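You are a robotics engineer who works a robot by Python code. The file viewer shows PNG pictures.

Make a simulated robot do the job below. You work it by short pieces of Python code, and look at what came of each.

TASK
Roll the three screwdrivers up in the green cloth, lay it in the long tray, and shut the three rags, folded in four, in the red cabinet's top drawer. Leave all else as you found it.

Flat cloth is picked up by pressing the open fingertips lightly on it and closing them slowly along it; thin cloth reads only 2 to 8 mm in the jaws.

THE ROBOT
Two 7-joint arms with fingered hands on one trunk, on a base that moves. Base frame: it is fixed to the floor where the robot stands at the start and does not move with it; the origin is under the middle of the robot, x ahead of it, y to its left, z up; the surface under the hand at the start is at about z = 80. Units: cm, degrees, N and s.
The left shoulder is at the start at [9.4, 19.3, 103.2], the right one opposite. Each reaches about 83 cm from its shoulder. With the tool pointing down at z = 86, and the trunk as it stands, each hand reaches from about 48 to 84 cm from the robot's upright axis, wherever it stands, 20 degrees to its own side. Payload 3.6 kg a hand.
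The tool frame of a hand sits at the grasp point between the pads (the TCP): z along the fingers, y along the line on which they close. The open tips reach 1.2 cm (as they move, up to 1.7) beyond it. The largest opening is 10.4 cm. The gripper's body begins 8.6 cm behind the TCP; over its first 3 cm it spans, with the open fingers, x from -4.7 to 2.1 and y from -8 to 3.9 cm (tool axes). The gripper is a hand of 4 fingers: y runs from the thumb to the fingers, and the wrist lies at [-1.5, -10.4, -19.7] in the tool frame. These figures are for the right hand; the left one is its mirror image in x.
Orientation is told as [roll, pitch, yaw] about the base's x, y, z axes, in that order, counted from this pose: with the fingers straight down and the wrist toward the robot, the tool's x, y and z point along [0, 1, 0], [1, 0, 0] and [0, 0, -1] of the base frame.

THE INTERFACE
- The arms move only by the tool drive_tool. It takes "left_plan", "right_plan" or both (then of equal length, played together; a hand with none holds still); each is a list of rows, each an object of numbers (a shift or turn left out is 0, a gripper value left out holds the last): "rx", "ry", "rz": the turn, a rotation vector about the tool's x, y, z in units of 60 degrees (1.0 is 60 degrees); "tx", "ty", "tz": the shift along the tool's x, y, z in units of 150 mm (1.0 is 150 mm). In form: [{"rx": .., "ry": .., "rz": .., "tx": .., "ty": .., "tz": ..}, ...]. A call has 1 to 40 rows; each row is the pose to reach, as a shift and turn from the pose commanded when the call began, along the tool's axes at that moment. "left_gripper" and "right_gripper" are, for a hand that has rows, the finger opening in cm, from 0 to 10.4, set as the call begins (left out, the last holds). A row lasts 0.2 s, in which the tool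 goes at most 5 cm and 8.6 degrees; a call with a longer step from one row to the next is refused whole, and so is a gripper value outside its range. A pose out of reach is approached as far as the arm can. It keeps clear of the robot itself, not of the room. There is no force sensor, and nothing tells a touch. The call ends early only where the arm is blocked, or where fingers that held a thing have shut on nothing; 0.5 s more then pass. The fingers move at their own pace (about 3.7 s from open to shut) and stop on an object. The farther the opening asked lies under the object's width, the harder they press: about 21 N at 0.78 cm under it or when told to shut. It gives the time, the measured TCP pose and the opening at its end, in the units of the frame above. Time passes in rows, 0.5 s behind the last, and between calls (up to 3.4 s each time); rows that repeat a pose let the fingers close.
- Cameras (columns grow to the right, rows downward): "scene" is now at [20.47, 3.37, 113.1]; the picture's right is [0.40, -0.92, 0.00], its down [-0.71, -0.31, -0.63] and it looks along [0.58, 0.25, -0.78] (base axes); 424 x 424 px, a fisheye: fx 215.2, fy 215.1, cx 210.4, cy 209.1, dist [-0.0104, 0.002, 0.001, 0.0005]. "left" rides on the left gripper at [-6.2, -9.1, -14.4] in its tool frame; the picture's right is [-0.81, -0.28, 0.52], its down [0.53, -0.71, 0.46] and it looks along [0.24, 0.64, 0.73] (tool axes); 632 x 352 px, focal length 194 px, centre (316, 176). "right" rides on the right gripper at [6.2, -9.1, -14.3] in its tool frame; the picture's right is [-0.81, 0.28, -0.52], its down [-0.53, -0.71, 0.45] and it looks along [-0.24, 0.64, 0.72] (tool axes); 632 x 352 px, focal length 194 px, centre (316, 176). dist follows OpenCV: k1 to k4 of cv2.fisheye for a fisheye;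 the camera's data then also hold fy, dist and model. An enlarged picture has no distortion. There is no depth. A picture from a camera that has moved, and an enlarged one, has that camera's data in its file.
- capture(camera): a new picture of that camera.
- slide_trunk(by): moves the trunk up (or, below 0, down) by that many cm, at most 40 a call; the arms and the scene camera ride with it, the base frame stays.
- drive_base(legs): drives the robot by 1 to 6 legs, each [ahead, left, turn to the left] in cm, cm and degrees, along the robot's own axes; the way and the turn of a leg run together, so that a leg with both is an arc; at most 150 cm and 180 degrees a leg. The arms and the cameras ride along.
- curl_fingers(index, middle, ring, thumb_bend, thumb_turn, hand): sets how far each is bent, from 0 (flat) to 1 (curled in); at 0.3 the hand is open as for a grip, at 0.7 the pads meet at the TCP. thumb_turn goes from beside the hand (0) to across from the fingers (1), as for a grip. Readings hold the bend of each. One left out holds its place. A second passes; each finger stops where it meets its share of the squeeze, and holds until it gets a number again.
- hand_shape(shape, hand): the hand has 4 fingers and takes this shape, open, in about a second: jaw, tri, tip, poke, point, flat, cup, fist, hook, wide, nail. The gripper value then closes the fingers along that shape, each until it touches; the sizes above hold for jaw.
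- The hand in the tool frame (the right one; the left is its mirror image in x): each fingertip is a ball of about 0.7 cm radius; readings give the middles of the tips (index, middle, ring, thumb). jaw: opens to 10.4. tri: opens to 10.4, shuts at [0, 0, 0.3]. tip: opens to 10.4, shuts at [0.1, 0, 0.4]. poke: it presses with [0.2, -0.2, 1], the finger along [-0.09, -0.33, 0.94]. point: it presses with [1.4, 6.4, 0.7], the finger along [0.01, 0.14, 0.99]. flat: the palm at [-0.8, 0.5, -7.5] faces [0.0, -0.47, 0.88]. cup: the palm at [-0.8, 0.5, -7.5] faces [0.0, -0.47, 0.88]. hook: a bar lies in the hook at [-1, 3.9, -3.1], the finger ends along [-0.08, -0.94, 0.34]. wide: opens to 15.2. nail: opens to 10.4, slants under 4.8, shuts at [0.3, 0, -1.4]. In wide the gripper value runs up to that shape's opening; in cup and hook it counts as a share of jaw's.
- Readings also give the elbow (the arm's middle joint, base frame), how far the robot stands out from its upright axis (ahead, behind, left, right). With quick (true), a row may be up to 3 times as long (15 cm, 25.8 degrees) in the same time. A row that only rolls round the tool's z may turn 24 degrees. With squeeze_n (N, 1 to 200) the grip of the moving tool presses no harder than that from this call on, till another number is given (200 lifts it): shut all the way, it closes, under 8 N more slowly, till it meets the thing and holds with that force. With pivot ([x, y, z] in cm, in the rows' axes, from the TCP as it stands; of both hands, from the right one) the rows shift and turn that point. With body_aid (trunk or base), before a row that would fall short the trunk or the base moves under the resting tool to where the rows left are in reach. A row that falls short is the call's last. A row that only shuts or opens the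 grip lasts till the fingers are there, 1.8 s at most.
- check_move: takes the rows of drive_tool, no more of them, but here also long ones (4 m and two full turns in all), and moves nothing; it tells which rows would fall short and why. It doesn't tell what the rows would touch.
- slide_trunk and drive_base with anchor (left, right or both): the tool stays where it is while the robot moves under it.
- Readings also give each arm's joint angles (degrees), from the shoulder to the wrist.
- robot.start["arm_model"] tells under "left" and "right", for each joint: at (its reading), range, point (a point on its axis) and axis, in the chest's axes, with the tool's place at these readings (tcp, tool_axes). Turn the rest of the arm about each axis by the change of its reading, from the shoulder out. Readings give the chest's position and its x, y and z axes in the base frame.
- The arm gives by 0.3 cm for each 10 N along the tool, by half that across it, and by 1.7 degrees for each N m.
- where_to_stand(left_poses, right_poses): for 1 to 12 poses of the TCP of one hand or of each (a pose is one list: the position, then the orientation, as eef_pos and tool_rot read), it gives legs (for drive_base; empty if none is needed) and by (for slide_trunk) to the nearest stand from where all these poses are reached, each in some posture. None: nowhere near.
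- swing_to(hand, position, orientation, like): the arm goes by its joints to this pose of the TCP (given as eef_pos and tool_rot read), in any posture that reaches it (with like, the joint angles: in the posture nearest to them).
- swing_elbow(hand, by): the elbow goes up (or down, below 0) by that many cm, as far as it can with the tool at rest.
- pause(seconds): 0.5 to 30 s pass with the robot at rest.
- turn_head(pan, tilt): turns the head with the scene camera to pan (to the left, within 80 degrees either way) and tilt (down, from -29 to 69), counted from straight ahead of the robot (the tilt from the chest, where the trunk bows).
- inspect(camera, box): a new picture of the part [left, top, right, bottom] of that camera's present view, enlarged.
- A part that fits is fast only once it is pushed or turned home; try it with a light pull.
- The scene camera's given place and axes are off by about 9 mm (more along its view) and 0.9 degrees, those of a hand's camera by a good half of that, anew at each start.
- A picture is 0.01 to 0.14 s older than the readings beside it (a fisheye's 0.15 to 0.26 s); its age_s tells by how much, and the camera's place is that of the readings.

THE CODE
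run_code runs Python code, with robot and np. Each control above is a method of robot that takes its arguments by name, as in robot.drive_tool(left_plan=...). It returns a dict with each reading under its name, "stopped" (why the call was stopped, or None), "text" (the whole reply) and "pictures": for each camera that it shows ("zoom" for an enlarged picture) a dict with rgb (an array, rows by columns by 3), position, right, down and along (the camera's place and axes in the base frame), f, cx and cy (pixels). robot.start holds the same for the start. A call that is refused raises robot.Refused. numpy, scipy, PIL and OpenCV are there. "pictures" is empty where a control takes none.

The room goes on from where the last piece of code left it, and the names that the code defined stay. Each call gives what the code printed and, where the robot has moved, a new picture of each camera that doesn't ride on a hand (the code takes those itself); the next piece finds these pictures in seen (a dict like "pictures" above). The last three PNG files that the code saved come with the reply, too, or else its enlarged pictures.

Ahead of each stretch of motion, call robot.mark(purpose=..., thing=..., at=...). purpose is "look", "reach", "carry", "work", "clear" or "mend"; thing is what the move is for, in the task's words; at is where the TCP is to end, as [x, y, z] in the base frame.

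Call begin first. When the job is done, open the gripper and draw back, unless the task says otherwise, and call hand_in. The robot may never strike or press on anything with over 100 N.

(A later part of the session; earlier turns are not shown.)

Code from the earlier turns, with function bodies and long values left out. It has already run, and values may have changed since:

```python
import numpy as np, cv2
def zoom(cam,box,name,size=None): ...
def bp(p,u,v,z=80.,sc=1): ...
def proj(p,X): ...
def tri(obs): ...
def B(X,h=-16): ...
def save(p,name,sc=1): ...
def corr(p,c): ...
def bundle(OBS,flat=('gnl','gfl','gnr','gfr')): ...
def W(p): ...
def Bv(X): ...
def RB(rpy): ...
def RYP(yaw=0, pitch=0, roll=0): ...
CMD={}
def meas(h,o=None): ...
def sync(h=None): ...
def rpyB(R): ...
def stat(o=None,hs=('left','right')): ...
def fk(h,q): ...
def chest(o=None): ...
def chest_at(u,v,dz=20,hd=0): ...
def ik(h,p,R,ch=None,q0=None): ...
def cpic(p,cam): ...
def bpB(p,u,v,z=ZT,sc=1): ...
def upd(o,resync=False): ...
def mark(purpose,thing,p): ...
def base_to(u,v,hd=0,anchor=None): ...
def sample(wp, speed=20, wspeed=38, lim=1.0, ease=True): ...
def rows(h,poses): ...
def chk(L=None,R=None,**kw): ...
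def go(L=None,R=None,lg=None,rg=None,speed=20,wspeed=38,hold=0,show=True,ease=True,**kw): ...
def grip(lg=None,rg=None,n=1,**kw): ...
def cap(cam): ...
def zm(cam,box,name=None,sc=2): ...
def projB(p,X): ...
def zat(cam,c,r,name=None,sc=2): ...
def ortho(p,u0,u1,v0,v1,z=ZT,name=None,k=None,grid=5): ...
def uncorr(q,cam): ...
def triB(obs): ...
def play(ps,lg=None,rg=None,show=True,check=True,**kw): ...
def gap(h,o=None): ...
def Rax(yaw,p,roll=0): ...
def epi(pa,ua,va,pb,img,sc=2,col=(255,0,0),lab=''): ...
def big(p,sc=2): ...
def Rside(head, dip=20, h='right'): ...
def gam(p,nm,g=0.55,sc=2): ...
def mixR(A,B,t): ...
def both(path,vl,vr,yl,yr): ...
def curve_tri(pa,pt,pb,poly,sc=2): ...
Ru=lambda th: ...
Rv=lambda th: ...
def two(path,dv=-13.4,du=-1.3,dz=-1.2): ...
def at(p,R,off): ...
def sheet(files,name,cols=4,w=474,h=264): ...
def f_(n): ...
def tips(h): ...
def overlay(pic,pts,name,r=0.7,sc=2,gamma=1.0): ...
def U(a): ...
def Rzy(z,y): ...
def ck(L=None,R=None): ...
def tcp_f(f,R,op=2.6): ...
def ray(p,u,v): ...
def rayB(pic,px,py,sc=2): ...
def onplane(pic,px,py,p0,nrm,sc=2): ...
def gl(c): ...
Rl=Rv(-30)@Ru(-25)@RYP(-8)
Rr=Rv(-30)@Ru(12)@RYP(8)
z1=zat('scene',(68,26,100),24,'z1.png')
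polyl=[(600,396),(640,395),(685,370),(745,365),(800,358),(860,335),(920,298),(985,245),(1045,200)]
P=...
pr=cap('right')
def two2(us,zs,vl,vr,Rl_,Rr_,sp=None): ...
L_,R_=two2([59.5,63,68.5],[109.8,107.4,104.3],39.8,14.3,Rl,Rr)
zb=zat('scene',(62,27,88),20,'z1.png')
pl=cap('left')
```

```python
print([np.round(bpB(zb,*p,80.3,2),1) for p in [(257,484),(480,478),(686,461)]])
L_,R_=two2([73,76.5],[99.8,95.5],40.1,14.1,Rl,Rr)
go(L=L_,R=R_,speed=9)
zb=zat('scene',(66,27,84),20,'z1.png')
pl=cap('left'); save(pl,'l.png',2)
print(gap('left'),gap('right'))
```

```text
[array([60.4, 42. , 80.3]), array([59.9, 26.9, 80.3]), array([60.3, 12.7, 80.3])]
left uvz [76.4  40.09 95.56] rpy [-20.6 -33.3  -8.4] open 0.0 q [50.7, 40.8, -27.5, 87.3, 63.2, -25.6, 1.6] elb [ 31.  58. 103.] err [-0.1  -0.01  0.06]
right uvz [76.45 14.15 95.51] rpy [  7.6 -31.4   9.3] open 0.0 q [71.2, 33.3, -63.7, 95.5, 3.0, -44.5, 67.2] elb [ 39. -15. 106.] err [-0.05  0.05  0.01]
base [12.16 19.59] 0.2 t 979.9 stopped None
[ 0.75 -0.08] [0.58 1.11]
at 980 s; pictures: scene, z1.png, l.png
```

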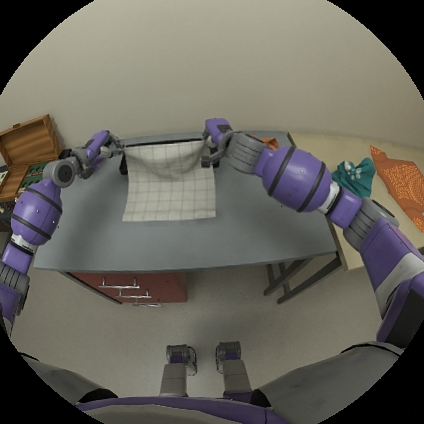

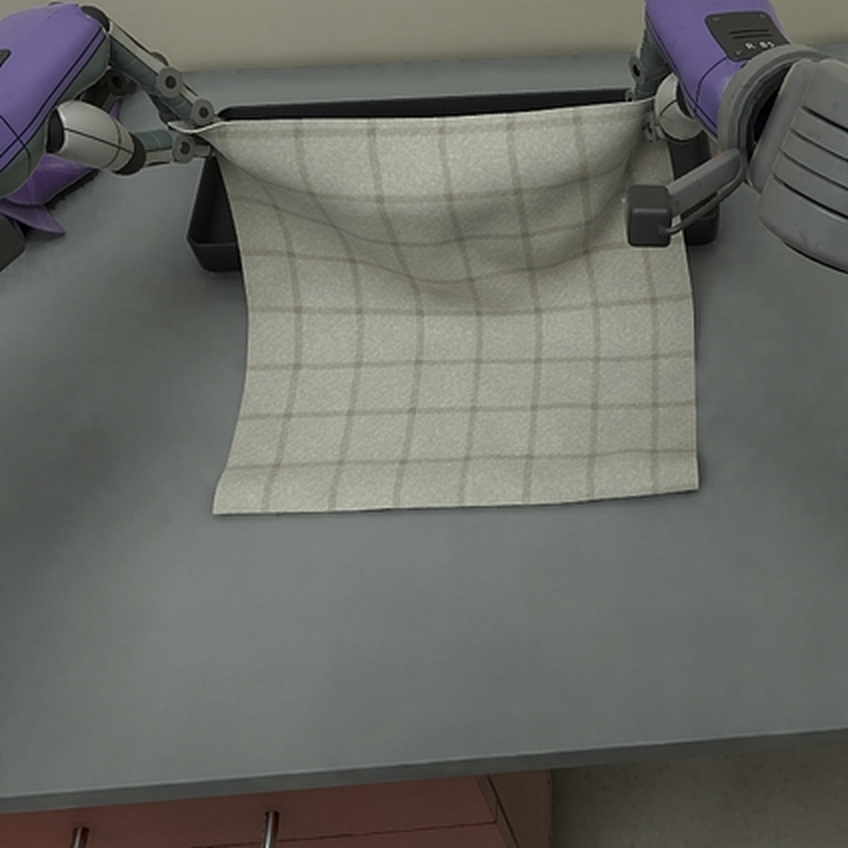

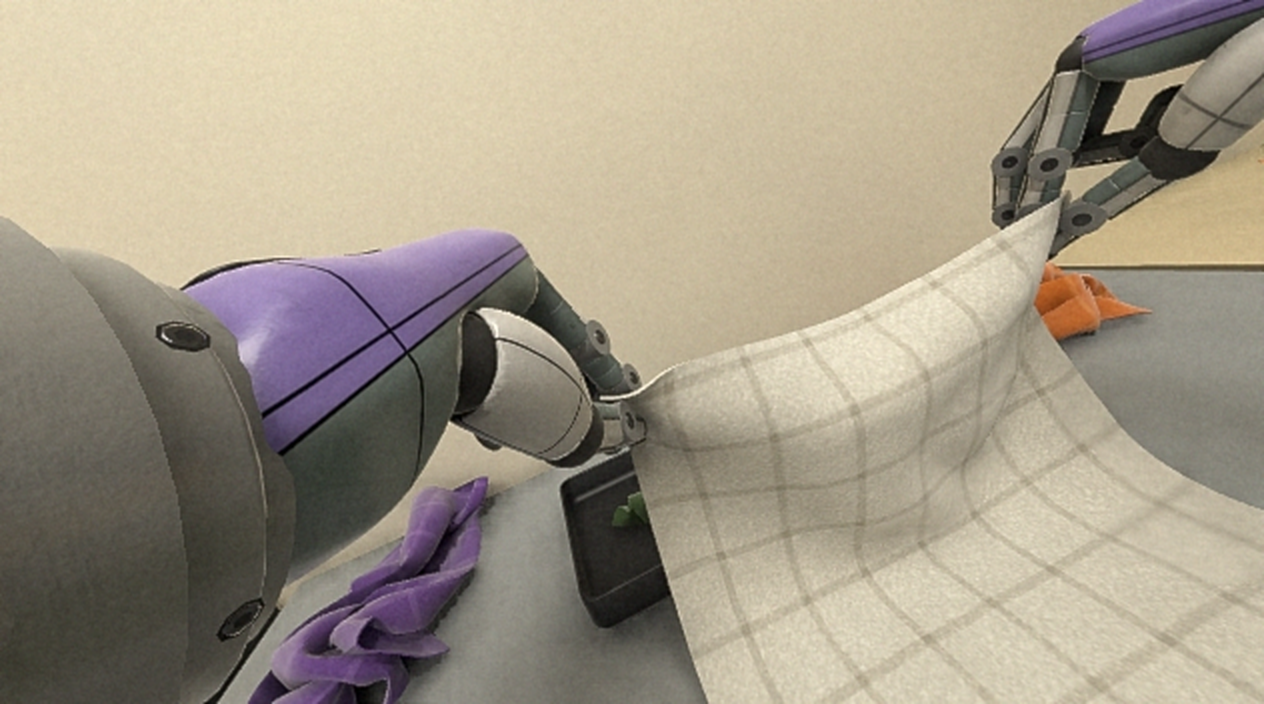

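```python
print([np.round(bpB(zb,*p,80.3,2),1) for p in [(213,514),(465,508),(698,489)]])
Rl2=Rv(-46)@Ru(-18)@RYP(-8); Rr2=Rv(-46)@Ru(12)@RYP(8)
mark('work','white rag',(62.4,40.2,82.8))
L_,R_=two2([75.5,71.5,67],[93.6,91.5,88.5],40.2,14.2,[mixR(Rl,Rl2,.4),mixR(Rl,Rl2,.8),Rl2],[mixR(Rr,Rr2,.4),mixR(Rr,Rr2,.8),Rr2])
go(L=L_,R=R_,speed=8)
zb=zat('scene',(66,27,84),20,'z1.png')
pl=cap('left'); save(pl,'l.png',2)
print(gap('left'),gap('right'))
```

```text
[array([60.5, 42. , 80.3]), array([59.9, 27. , 80.3]), array([60.2, 12.8, 80.3])]
left uvz [66.94 40.23 88.5 ] rpy [ -9.9 -47.8 -11.1] open 0.0 q [20.6, 36.6, -16.4, 99.7, 43.9, -1.8, -2.8] elb [19. 57. 98.] err [-0.06  0.03  0.  ]
right uvz [66.9  14.22 88.57] rpy [  3.6 -47.2  11.6] open 0.0 q [41.5, 33.6, -56.0, 104.0, -49.6, -39.3, 89.8] elb [ 28. -15.  98.] err [-0.1   0.02  0.07]
base [12.17 19.59] 0.2 t 982.3 stopped None
[ 0.75 -0.08] [0.58 0.96]
at 983 s; pictures: scene, z1.png, l.png
```

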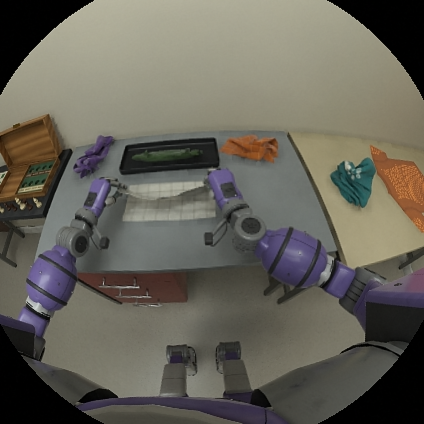

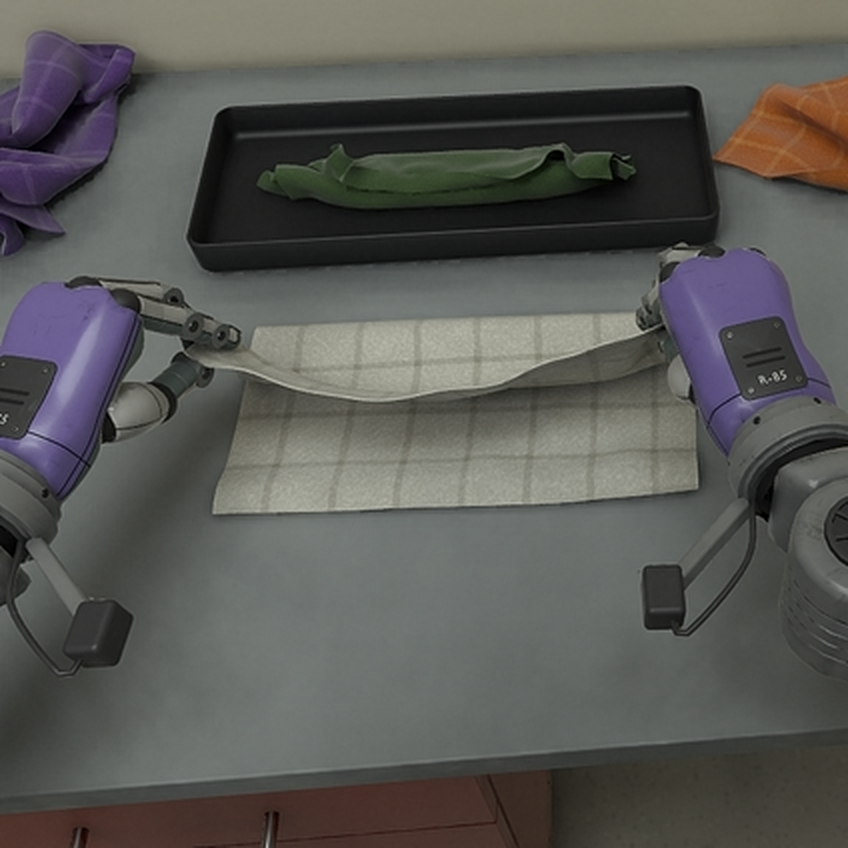

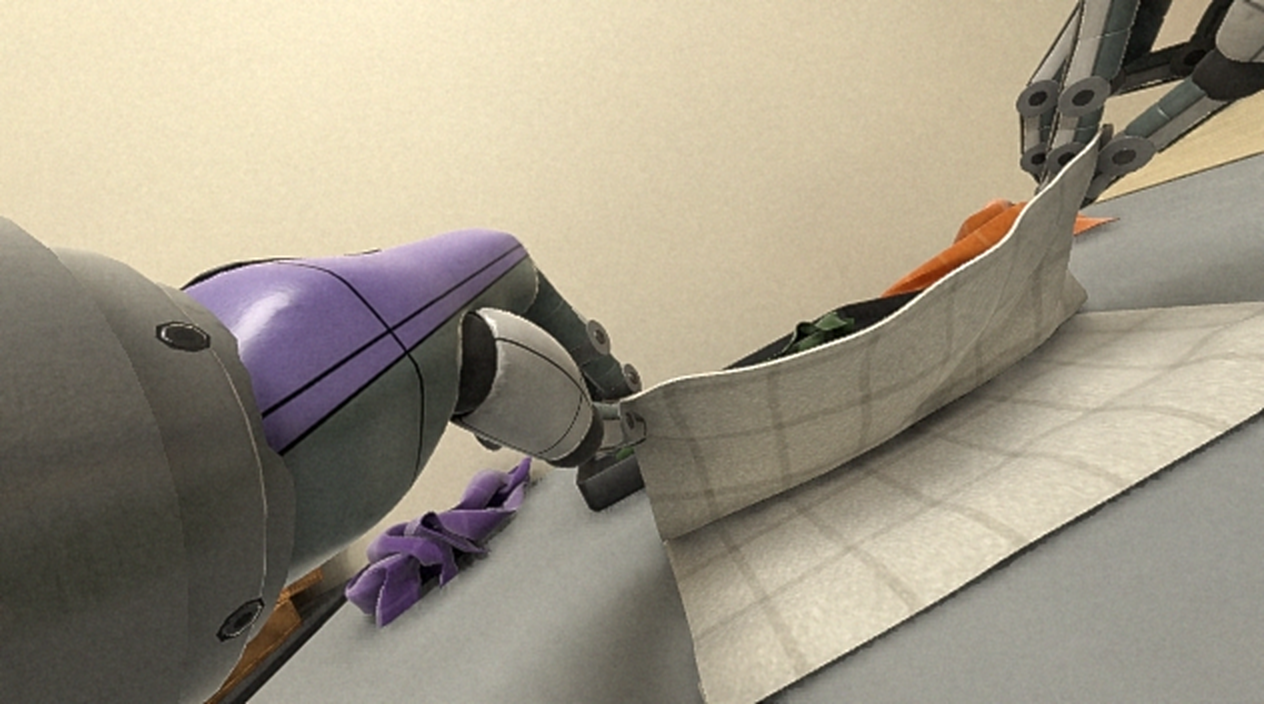

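```python
L_,R_=two2([64.2,62.5],[85.6,83.0],40.3,14.3,Rl2,Rr2)
go(L=L_,R=R_,speed=6)
zb=zat('scene',(66,27,82),19,'z1.png')
zl=zat('left',(63,37,81),8,'zl.png'); zr=zat('right',(63,17,81),8,'zr.png')
print(gap('left'),gap('right'))
```

```text
left uvz [62.39 40.36 82.94] rpy [ -9.9 -47.7 -11.1] open 0.0 q [14.2, 38.4, -20.8, 96.3, 42.4, 10.3, -2.3] elb [17. 57. 98.] err [-0.11  0.06 -0.06]
right uvz [62.45 14.34 83.06] rpy [  3.6 -47.3  11.7] open 0.0 q [32.8, 32.2, -56.3, 100.6, -66.4, -38.8, 101.3] elb [ 24. -14.  96.] err [-0.05  0.04  0.06]
base [12.16 19.59] 0.2 t 984.4 stopped None
[ 0.75 -0.08] [0.58 0.96]
at 985 s; pictures: scene, z1.png, zl.png, zr.png
```

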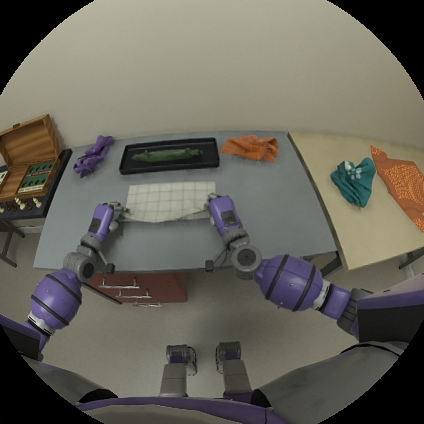

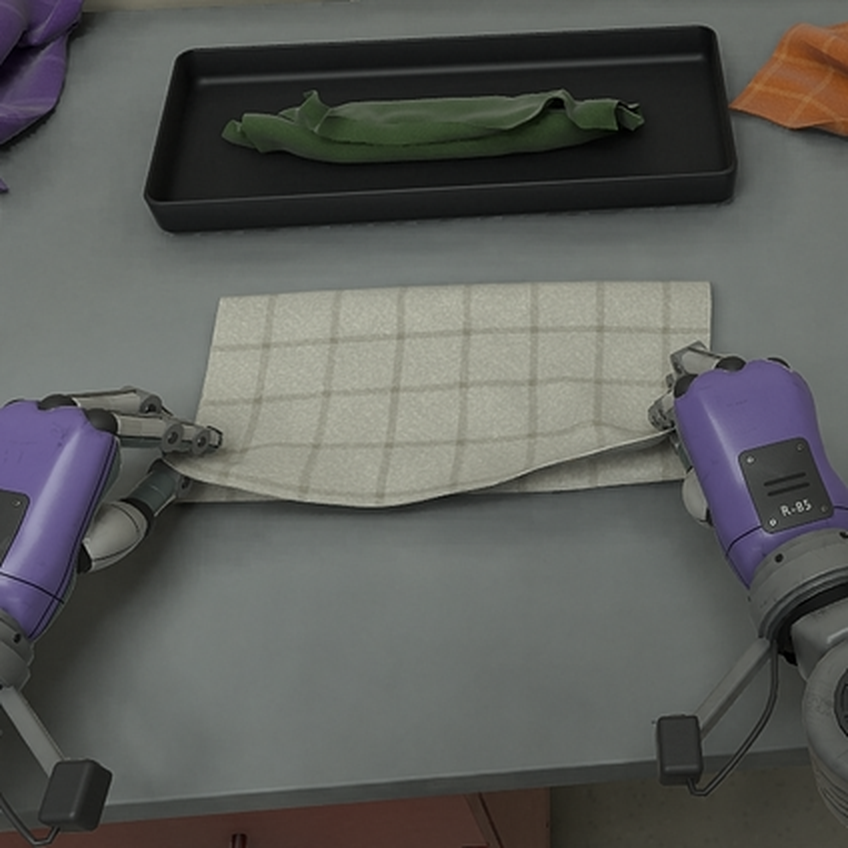

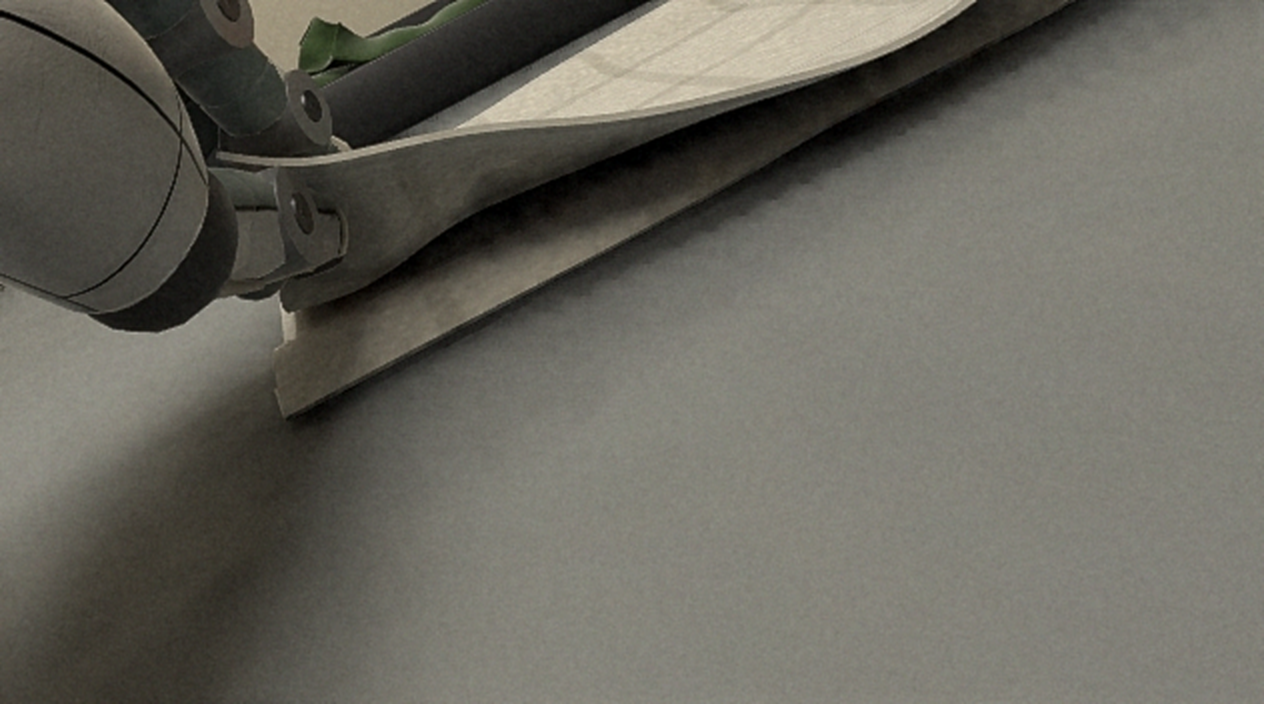

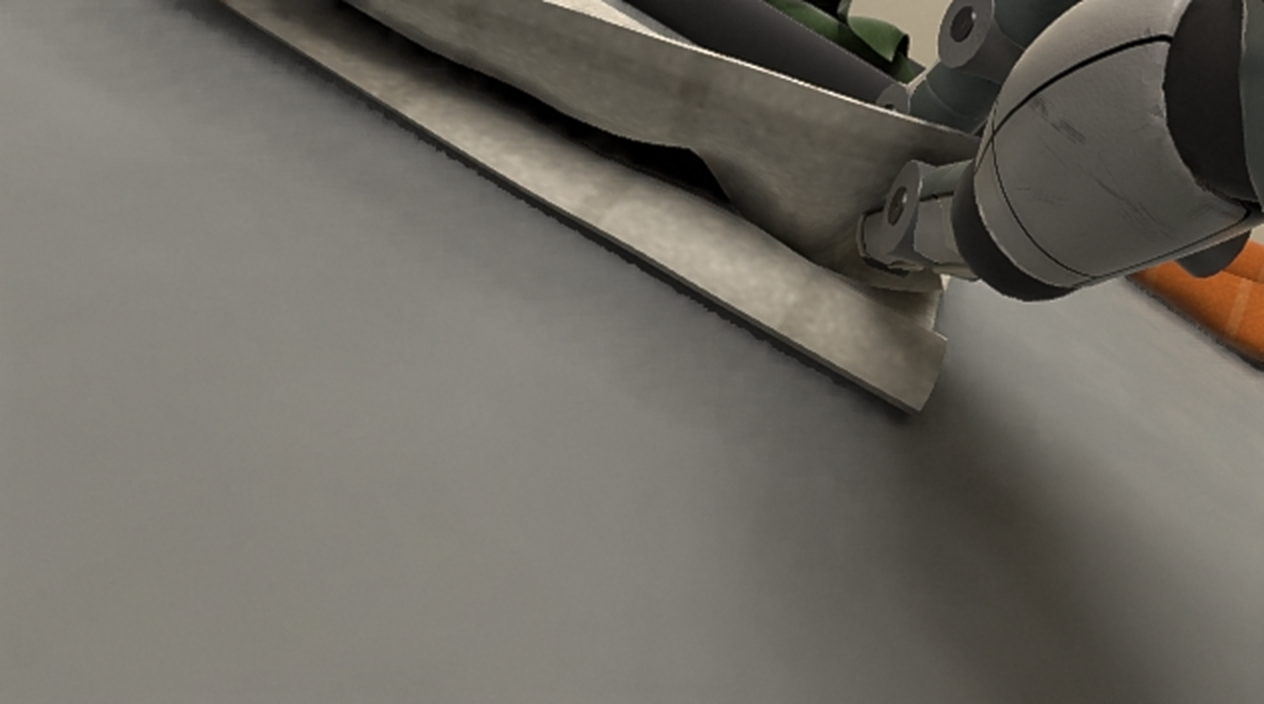

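```python
print([np.round(bpB(zb,*p,80.8,2),1) for p in [(222,298),(470,286),(710,282)]])
print([np.round(bpB(zb,*p,80.3,2),1) for p in [(190,503),(540,492),(678,481)]])
# grid lines on upper layer, middle column
print([np.round(bpB(zb,*p,80.9,2),1) for p in [(468,335),(465,389),(461,443)]])
print([np.round(bpB(zb,*p,80.9,2),1) for p in [(602,329),(600,383),(596,427)]])
print([np.round(bpB(zb,*p,80.9,2),1) for p in [(268,347),(260,400)]])
print(triB([(zb,385,506,2),(zl,905,45,2)]))
```

```text
[array([74.5, 41.2, 80.8]), array([74.5, 26.4, 80.8]), array([73.8, 11.8, 80.8])]
[array([60.4, 41.1, 80.3]), array([59.8, 22.3, 80.3]), array([60. , 14.8, 80.3])]
[array([70.5, 26.4, 80.9]), array([66.6, 26.5, 80.9]), array([62.9, 26.6, 80.9])]
[array([70.5, 18.5, 80.9]), array([66.5, 18.8, 80.9]), array([63.4, 19.1, 80.9])]
[array([70.4, 38. , 80.9]), array([66.6, 38. , 80.9])]
(array([58.99, 30.47, 81.18]), [0.08, 0.08])
at 985 s; pictures: none, as the robot has not moved
```

```python
mark('clear','white rag',(57,43,88))
L_,R_=two2([63.1],[82.8],40.3,14.3,Rl2,Rr2)
go(L=L_,R=R_,speed=4,show=False)
grip(lg=1.6,rg=1.6,n=2,show=False)
go(L=[((60,42,82.9),Rl2,5),((57,44,84),Rl2),((57,47,92),Rv(-35)@Ru(-8)@RYP(0))],R=[((60,12.6,82.9),Rr2,5),((57,10.6,84),Rr2),((60,4,92),Rv(-35)@RYP(4))],speed=14)
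zb=zat('scene',(66,27,82),19,'z1.png')
ortho(zb,52,80,6,48,z=80.7,name='o1.png',grid=2)
```

```text
left uvz [57.03 46.94 92.02] rpy [ -8.1 -35.2   0.1] open 1.65 q [0.2, 21.3, 14.9, 127.7, 34.3, -35.9, -1.1] elb [ 9. 51. 95.] err [ 0.03 -0.06  0.02]
right uvz [60.01  4.06 91.99] rpy [ -2.8 -35.    5.2] open 1.59 q [35.3, 50.6, -49.8, 129.5, -25.6, -60.6, 72.6] elb [ 24. -22. 103.] err [ 0.01  0.06 -0.01]
base [12.16 19.59] 0.2 t 989.7 stopped None
at 990 s; pictures: scene, z1.png, o1.png
```

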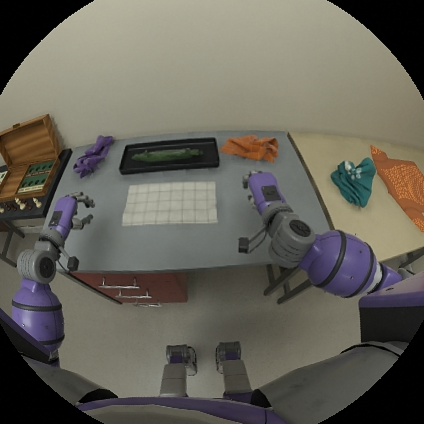

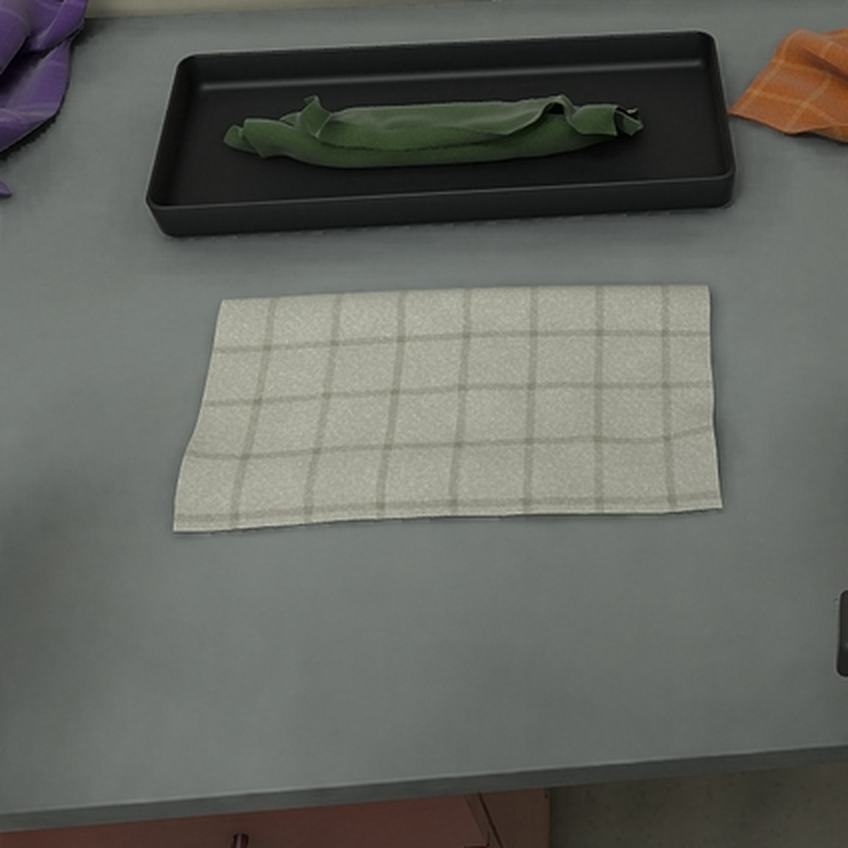

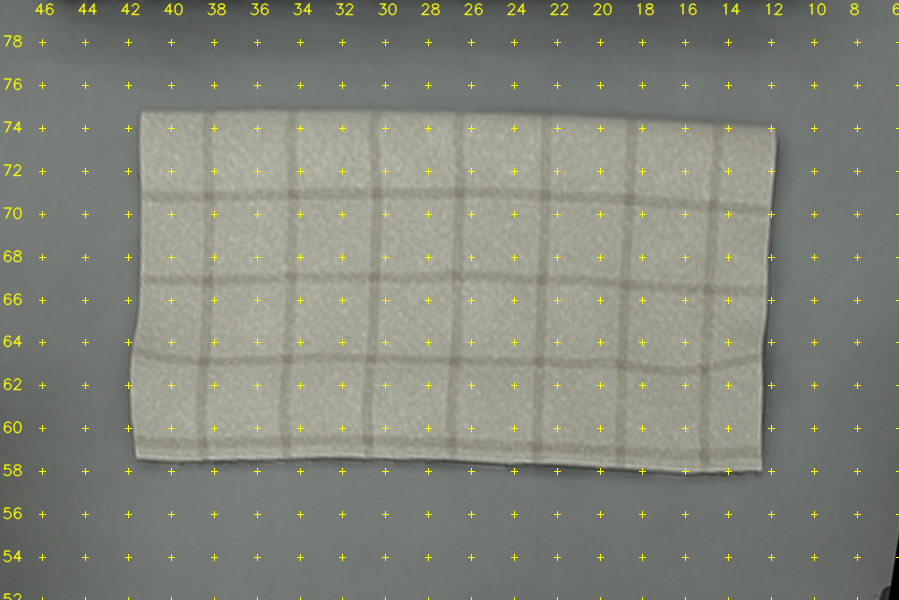

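```python
zs=zat('scene',(90,-4,82),14,'z1.png')
mark('reach','orange rag',(78,-14,97))
base_to(25,1)
zs2=zat('scene',(90,-4,82),14,'z2.png')
zr=zat('right',(90,-4,82),13,'zr.png')
zl=zat('left',(90,-4,82),13,'zl.png')
```

```text
at 992 s; pictures: scene, z2.png, zr.png, zl.png
```

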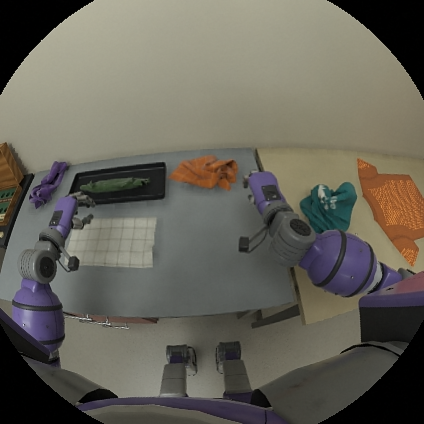

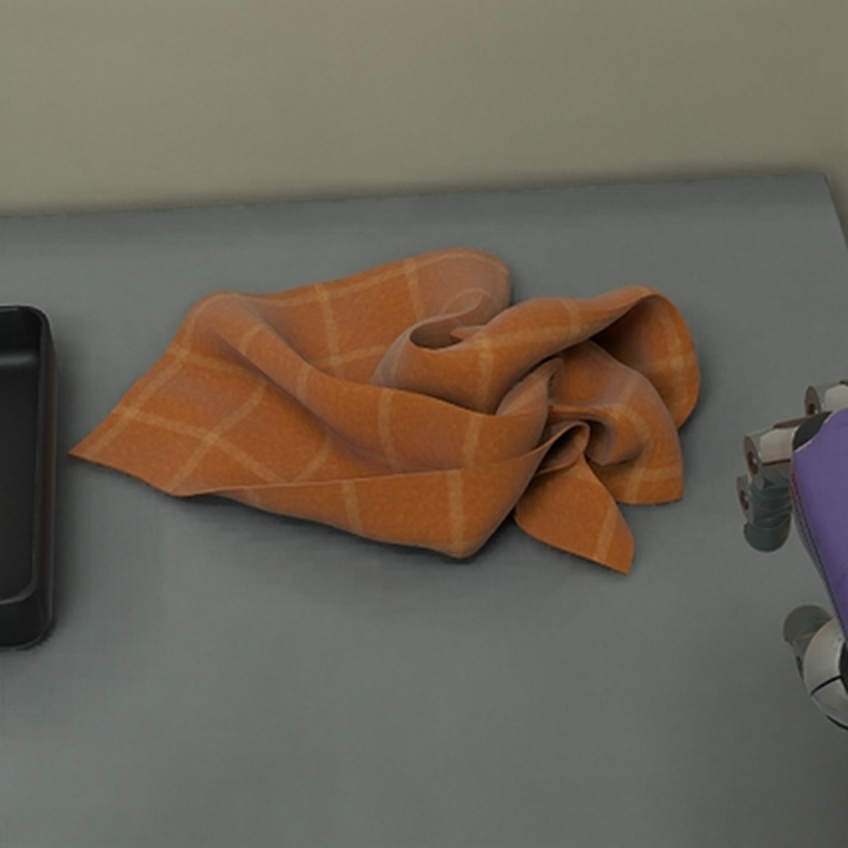

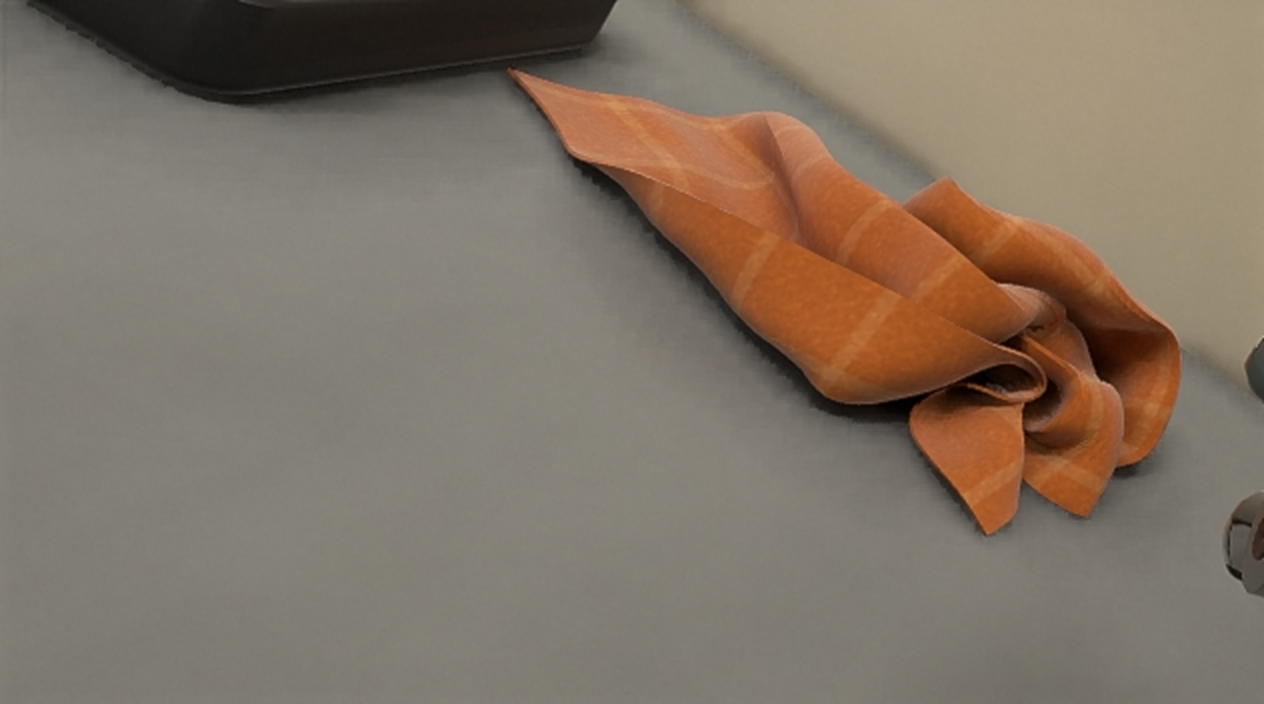

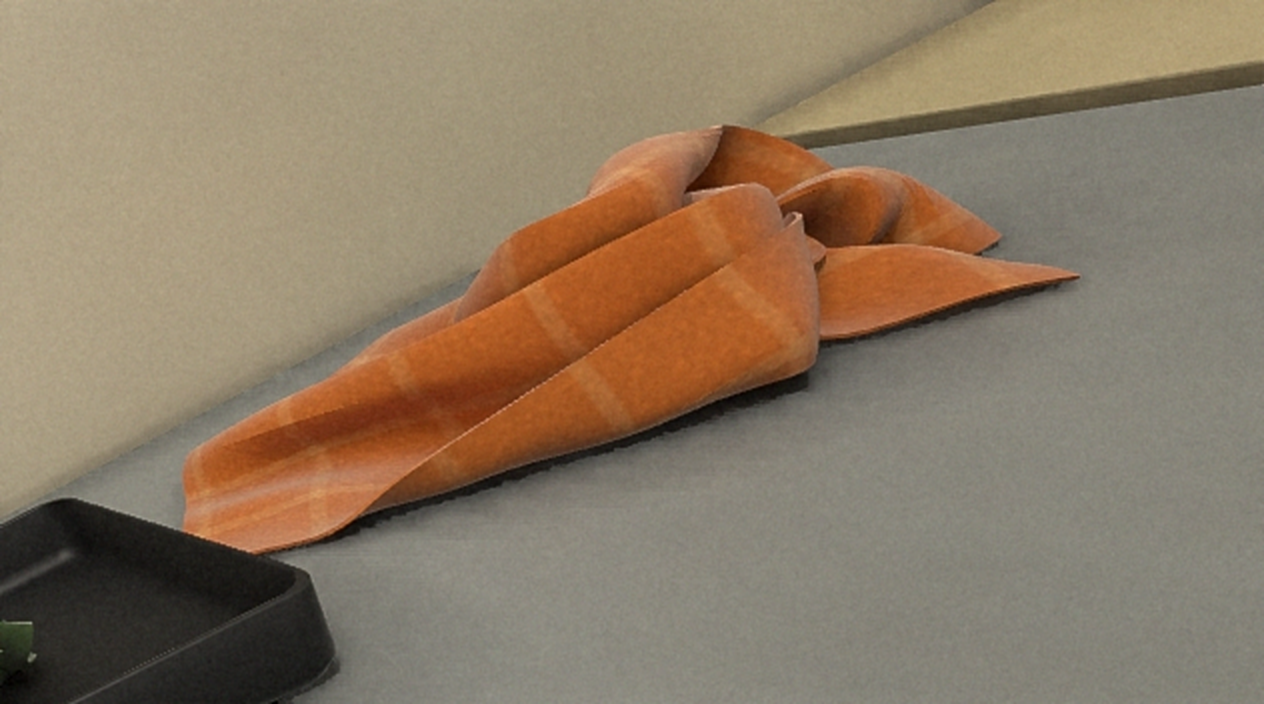

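```python
c=(85,-12,81)
a1=zat('scene',c,6,'z1.png'); a2=zat('right',c,5,'zr.png'); a3=zat('left',c,5,'zl.png')
print(triB([(zs2,628,573,2),(zr,990,535,2),(zl,1079,274,2)]),triB([(zs2,682,497,2),(zr,1088,517,2),(zl,1001,236,2)]),triB([(zs2,70,455,2),(zr,510,70,2)]))
stat()
```

```text
(array([ 82.66, -11.86,  80.25]), [0.16, 0.22, 0.16]) (array([ 86.3 , -14.48,  80.22]), [0.17, 0.21, 0.14]) (array([90.63,  9.27, 79.82]), [0.07, 0.07])
left uvz [70.   28.27 92.02] rpy [ -8.1 -35.1  -0.3] open 1.65 q [0.2, 21.3, 14.9, 127.7, 34.2, -36.2, -1.0] elb [22. 32. 95.] err [0. 0. 0.]
right uvz [ 72.68 -14.73  92.07] rpy [ -2.9 -35.    4.8] open 1.59 q [35.3, 50.8, -49.7, 129.5, -25.5, -60.5, 72.7] elb [ 37. -41. 103.] err [0. 0. 0.]
base [24.92  0.92] -0.1 t 992.1 stopped None
at 992 s; pictures: z1.png, zr.png, zl.png
```

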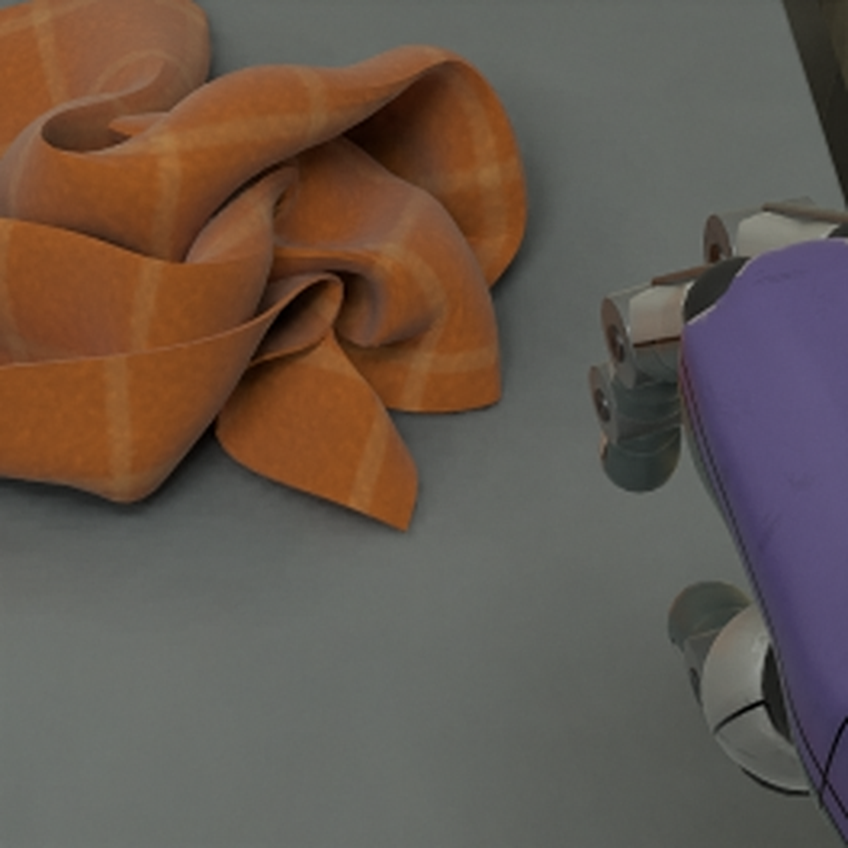

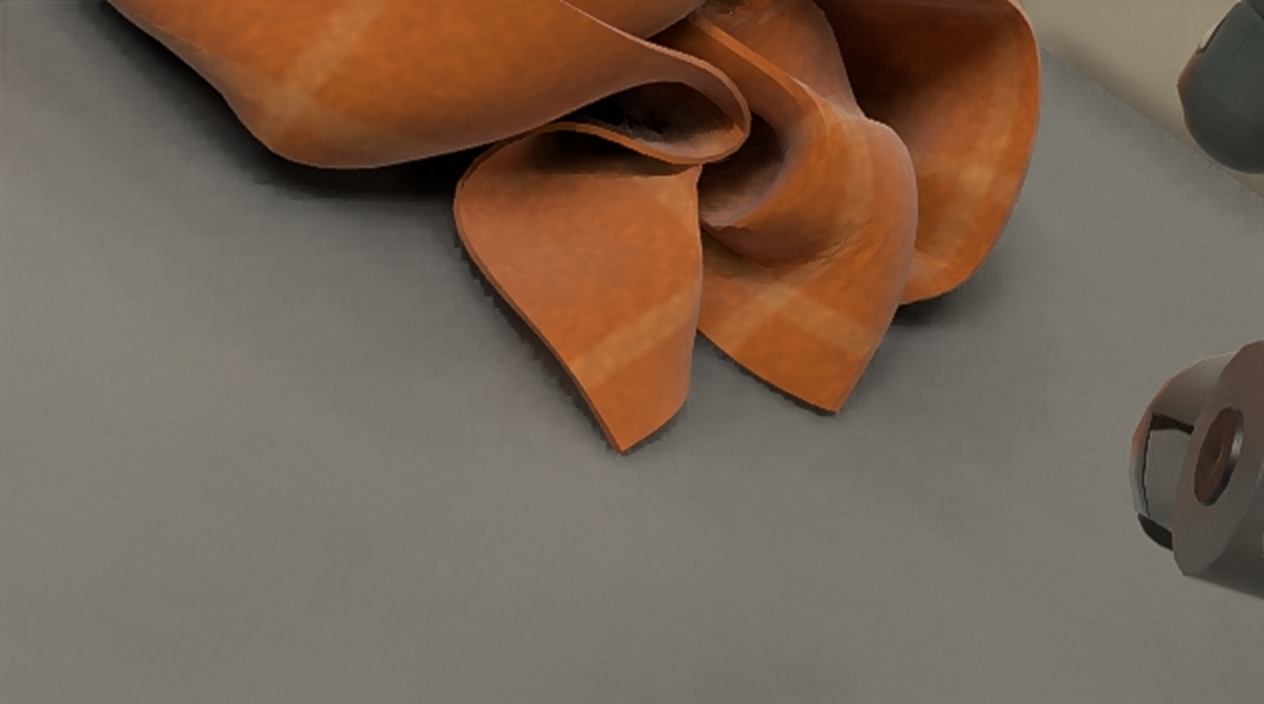

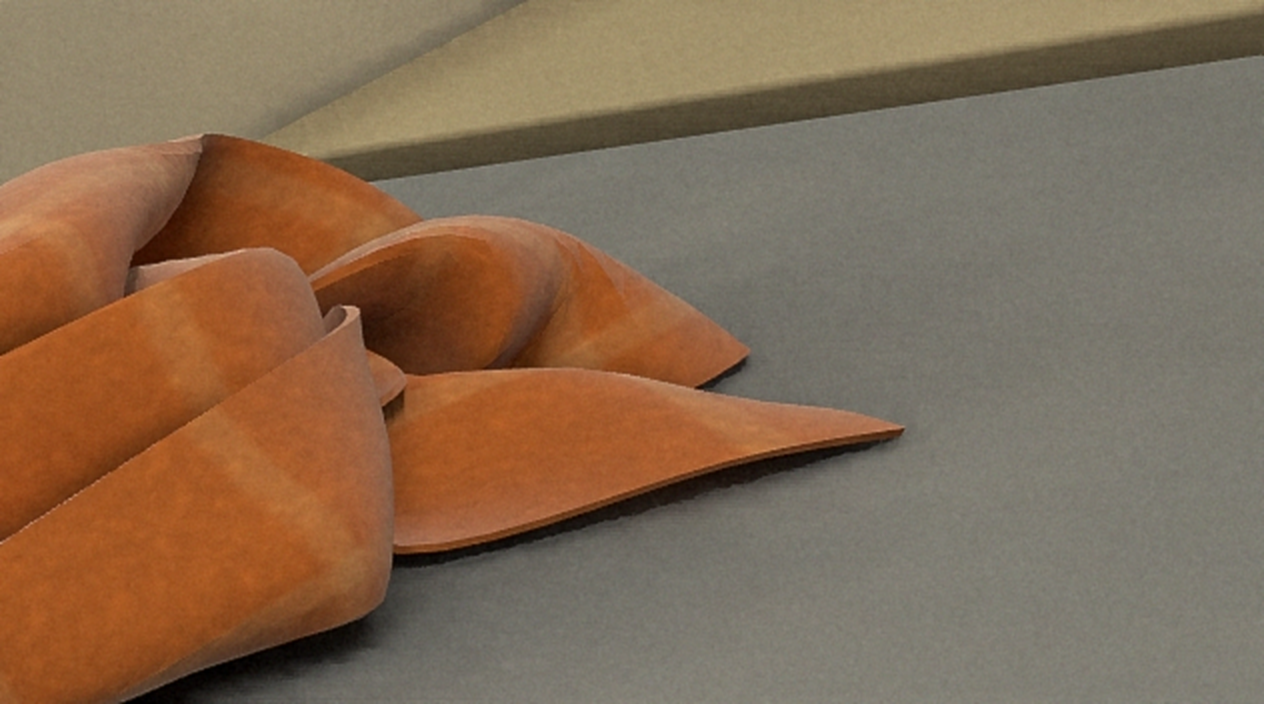

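```python
wl=[(250,554),(340,530),(400,478),(450,440),(540,385),(620,330),(720,268),(790,225)]
wr=[(510,70),(570,152),(610,167),(700,200),(790,240),(900,295),(990,340),(1030,358)]
for p in [(175,495),(230,489),(290,484),(350,480),(400,475),(450,470),(500,462),(540,445)]: print('wall',curve_tri(zs2,p,zl,wl),curve_tri(zs2,p,zr,wr))
rl=[(185,460),(280,405),(360,362),(450,325),(530,285),(690,205),(750,183)]
for p in [(300,355),(345,380),(400,390),(450,402),(500,414)]: print('ridge',curve_tri(zs2,p,zl,rl))
for p in [(220,497),(300,517),(380,541),(460,558)]: print('foot',np.round(bpB(zs2,*p,80.7,2),1))
```

```text
wall (array([87.42,  5.11, 80.66]), 0.02) (array([87.86,  5.17, 80.15]), 0.0)
wall (array([86.5 ,  2.94, 81.83]), 0.0) (array([87.23,  2.99, 81.02]), 0.0)
wall (array([85.85,  0.67, 82.66]), 0.01) (array([86.41,  0.69, 82.02]), 0.01)
wall (array([85.28, -1.53, 83.33]), 0.0) (array([85.8 , -1.55, 82.74]), 0.0)
wall (array([84.9 , -3.35, 83.85]), 0.0) (array([85.52, -3.38, 83.17]), 0.01)
wall (array([84.71, -5.15, 84.19]), 0.0) (array([85.32, -5.21, 83.51]), 0.0)
wall (array([84.85, -6.97, 84.32]), 0.0) (array([85.35, -7.02, 83.76]), 0.02)
wall (array([86.03, -8.59, 83.81]), 0.0) (array([86.34, -8.63, 83.48]), 0.01)
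ridge (array([91.1 ,  0.03, 84.04]), 0.01)
ridge (array([89.12, -1.6 , 84.57]), 0.01)
ridge (array([88.1 , -3.57, 84.96]), 0.02)
ridge (array([86.82, -5.32, 85.47]), 0.01)
ridge (array([85.89, -7.03, 85.7 ]), 0.0)
foot [87.1  3.4 80.7]
foot [85.9  0.4 80.7]
foot [84.5 -2.5 80.7]
foot [83.5 -5.5 80.7]
at 992 s; pictures: none, as the robot has not moved
```

```python
Ro=RYP(-13,-15); Po=np.array([85.65,-0.9,81.9])
mark('reach','orange rag',Po)
go(R=[((81,-5,90.5),RYP(-8,-22)),(Po-4*Ro[:,2],Ro),(Po,Ro,6)],rg=1.9,speed=16)
print(tips('right'))
a2=zat('right',Po,5,'zr.png'); a3=zat('left',Po,6,'zl.png')
```

```text
right uvz [85.63 -1.04 81.91] rpy [  0.3 -15.2 -13.1] open 1.83 q [58.1, 6.5, -53.5, 75.3, -15.3, -69.8, 68.5] elb [ 50. -20.  99.] err [-0.02 -0.14  0.01]
base [24.95  0.88] -0.1 t 995.2 stopped None
[[87.38 -0.59 81.98]
 [87.12 -2.24 81.98]
 [82.99 -3.06 87.02]
 [84.01 -0.76 81.13]]
at 995 s; pictures: scene, zr.png, zl.png
```

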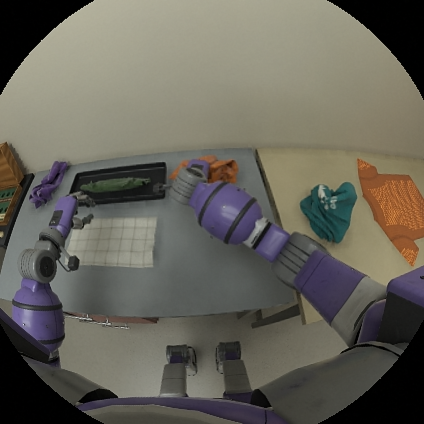

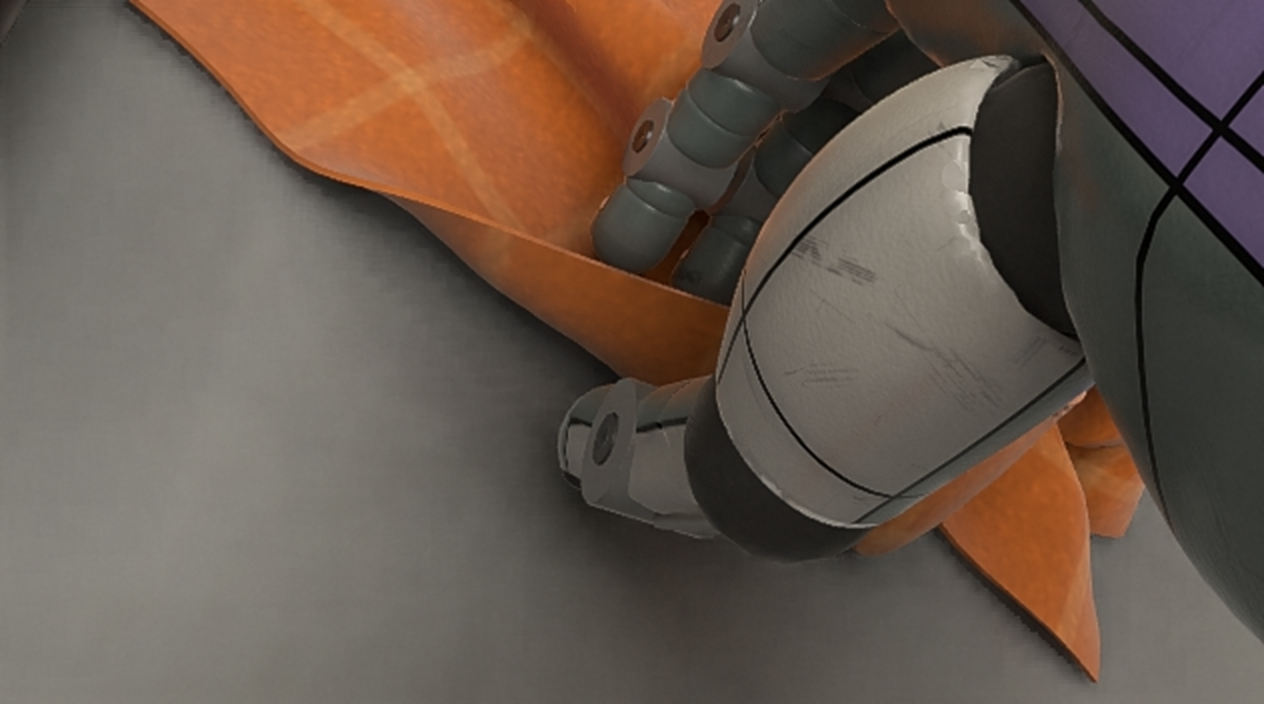

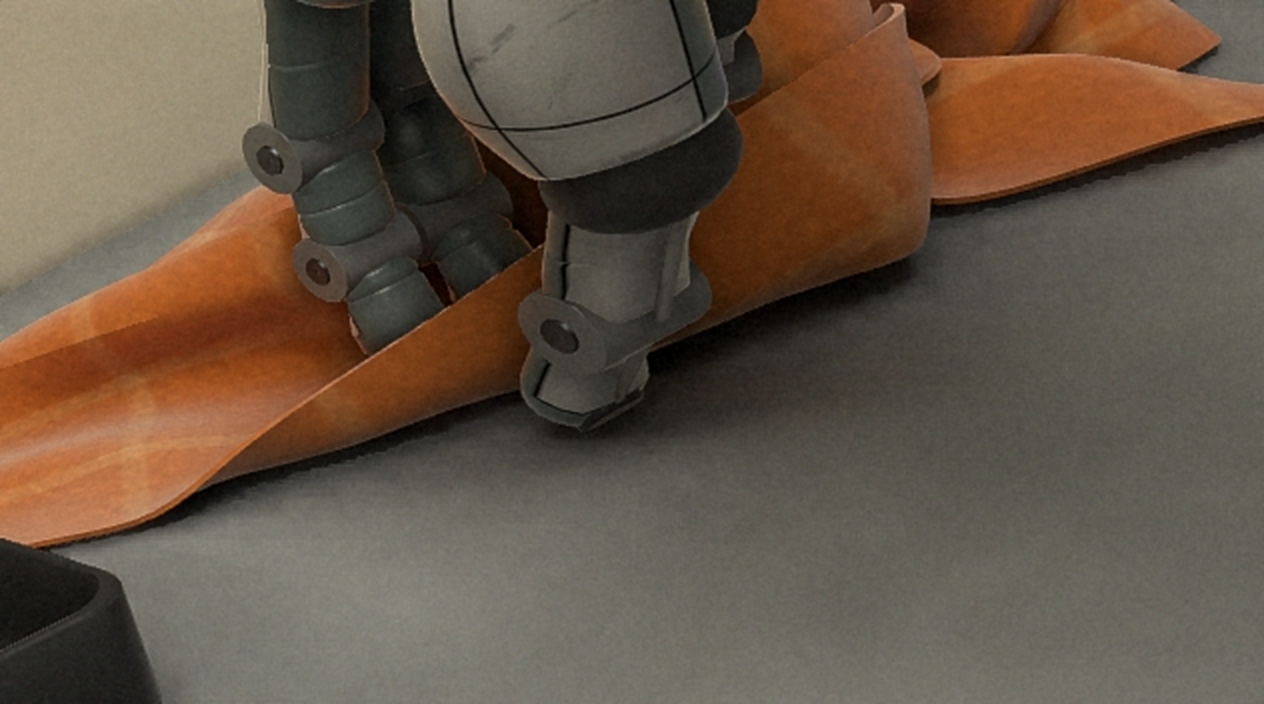

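```python
go(R=[(Po+np.array([0,0,-0.4]),Ro)],rg=0,squeeze_n=20,speed=1,hold=2,show=False)
print(gap('right'))
mark('carry','orange rag',(77,-5,103))
RSl=Rside(-70,15,'left'); print(np.round(RSl,2))
L0=Rv(-35)@Ru(-8)@RYP(0)
go(L=[((72,26,94),mixR(L0,RSl,.3)),((73,21,96),mixR(L0,RSl,.7)),((73,16,97),RSl)],R=[((85,-1.5,87),Ro,8),((81,-4,96),RYP(-8,-20)),((77,-5,103),RYP(0,-24))],lg=2.6,speed=14,wspeed=40,hold=2)
print(gap('right'))
z1=zat('scene',(78,-1,93),17,'z1.png'); a2=zat('right',(77,2,97),10,'zr.png'); a3=zat('left',(77,2,96),10,'zl.png')
```

```text
[0.84 1.08]
[[-0.09  0.94  0.33]
 [ 0.24  0.34 -0.91]
 [-0.97 -0.   -0.26]]
left uvz [72.96 15.92 97.02] rpy [-75.    0.1  20.1] open 2.58 q [14.0, 12.2, 12.3, 118.1, 65.1, -49.7, 33.9] elb [29. 27. 93.] err [-0.04 -0.08  0.02]
right uvz [ 77.01  -5.11 102.99] rpy [  0.  -23.9   0.1] open 0.0 q [60.1, 23.7, -46.2, 126.8, -1.2, -94.2, 50.4] elb [ 50. -29. 101.] err [ 0.01 -0.11 -0.01]
base [24.95  0.88] -0.1 t 1001.5 stopped None
[0.75 0.74]
at 1003 s; pictures: scene, z1.png, zr.png, zl.png
```

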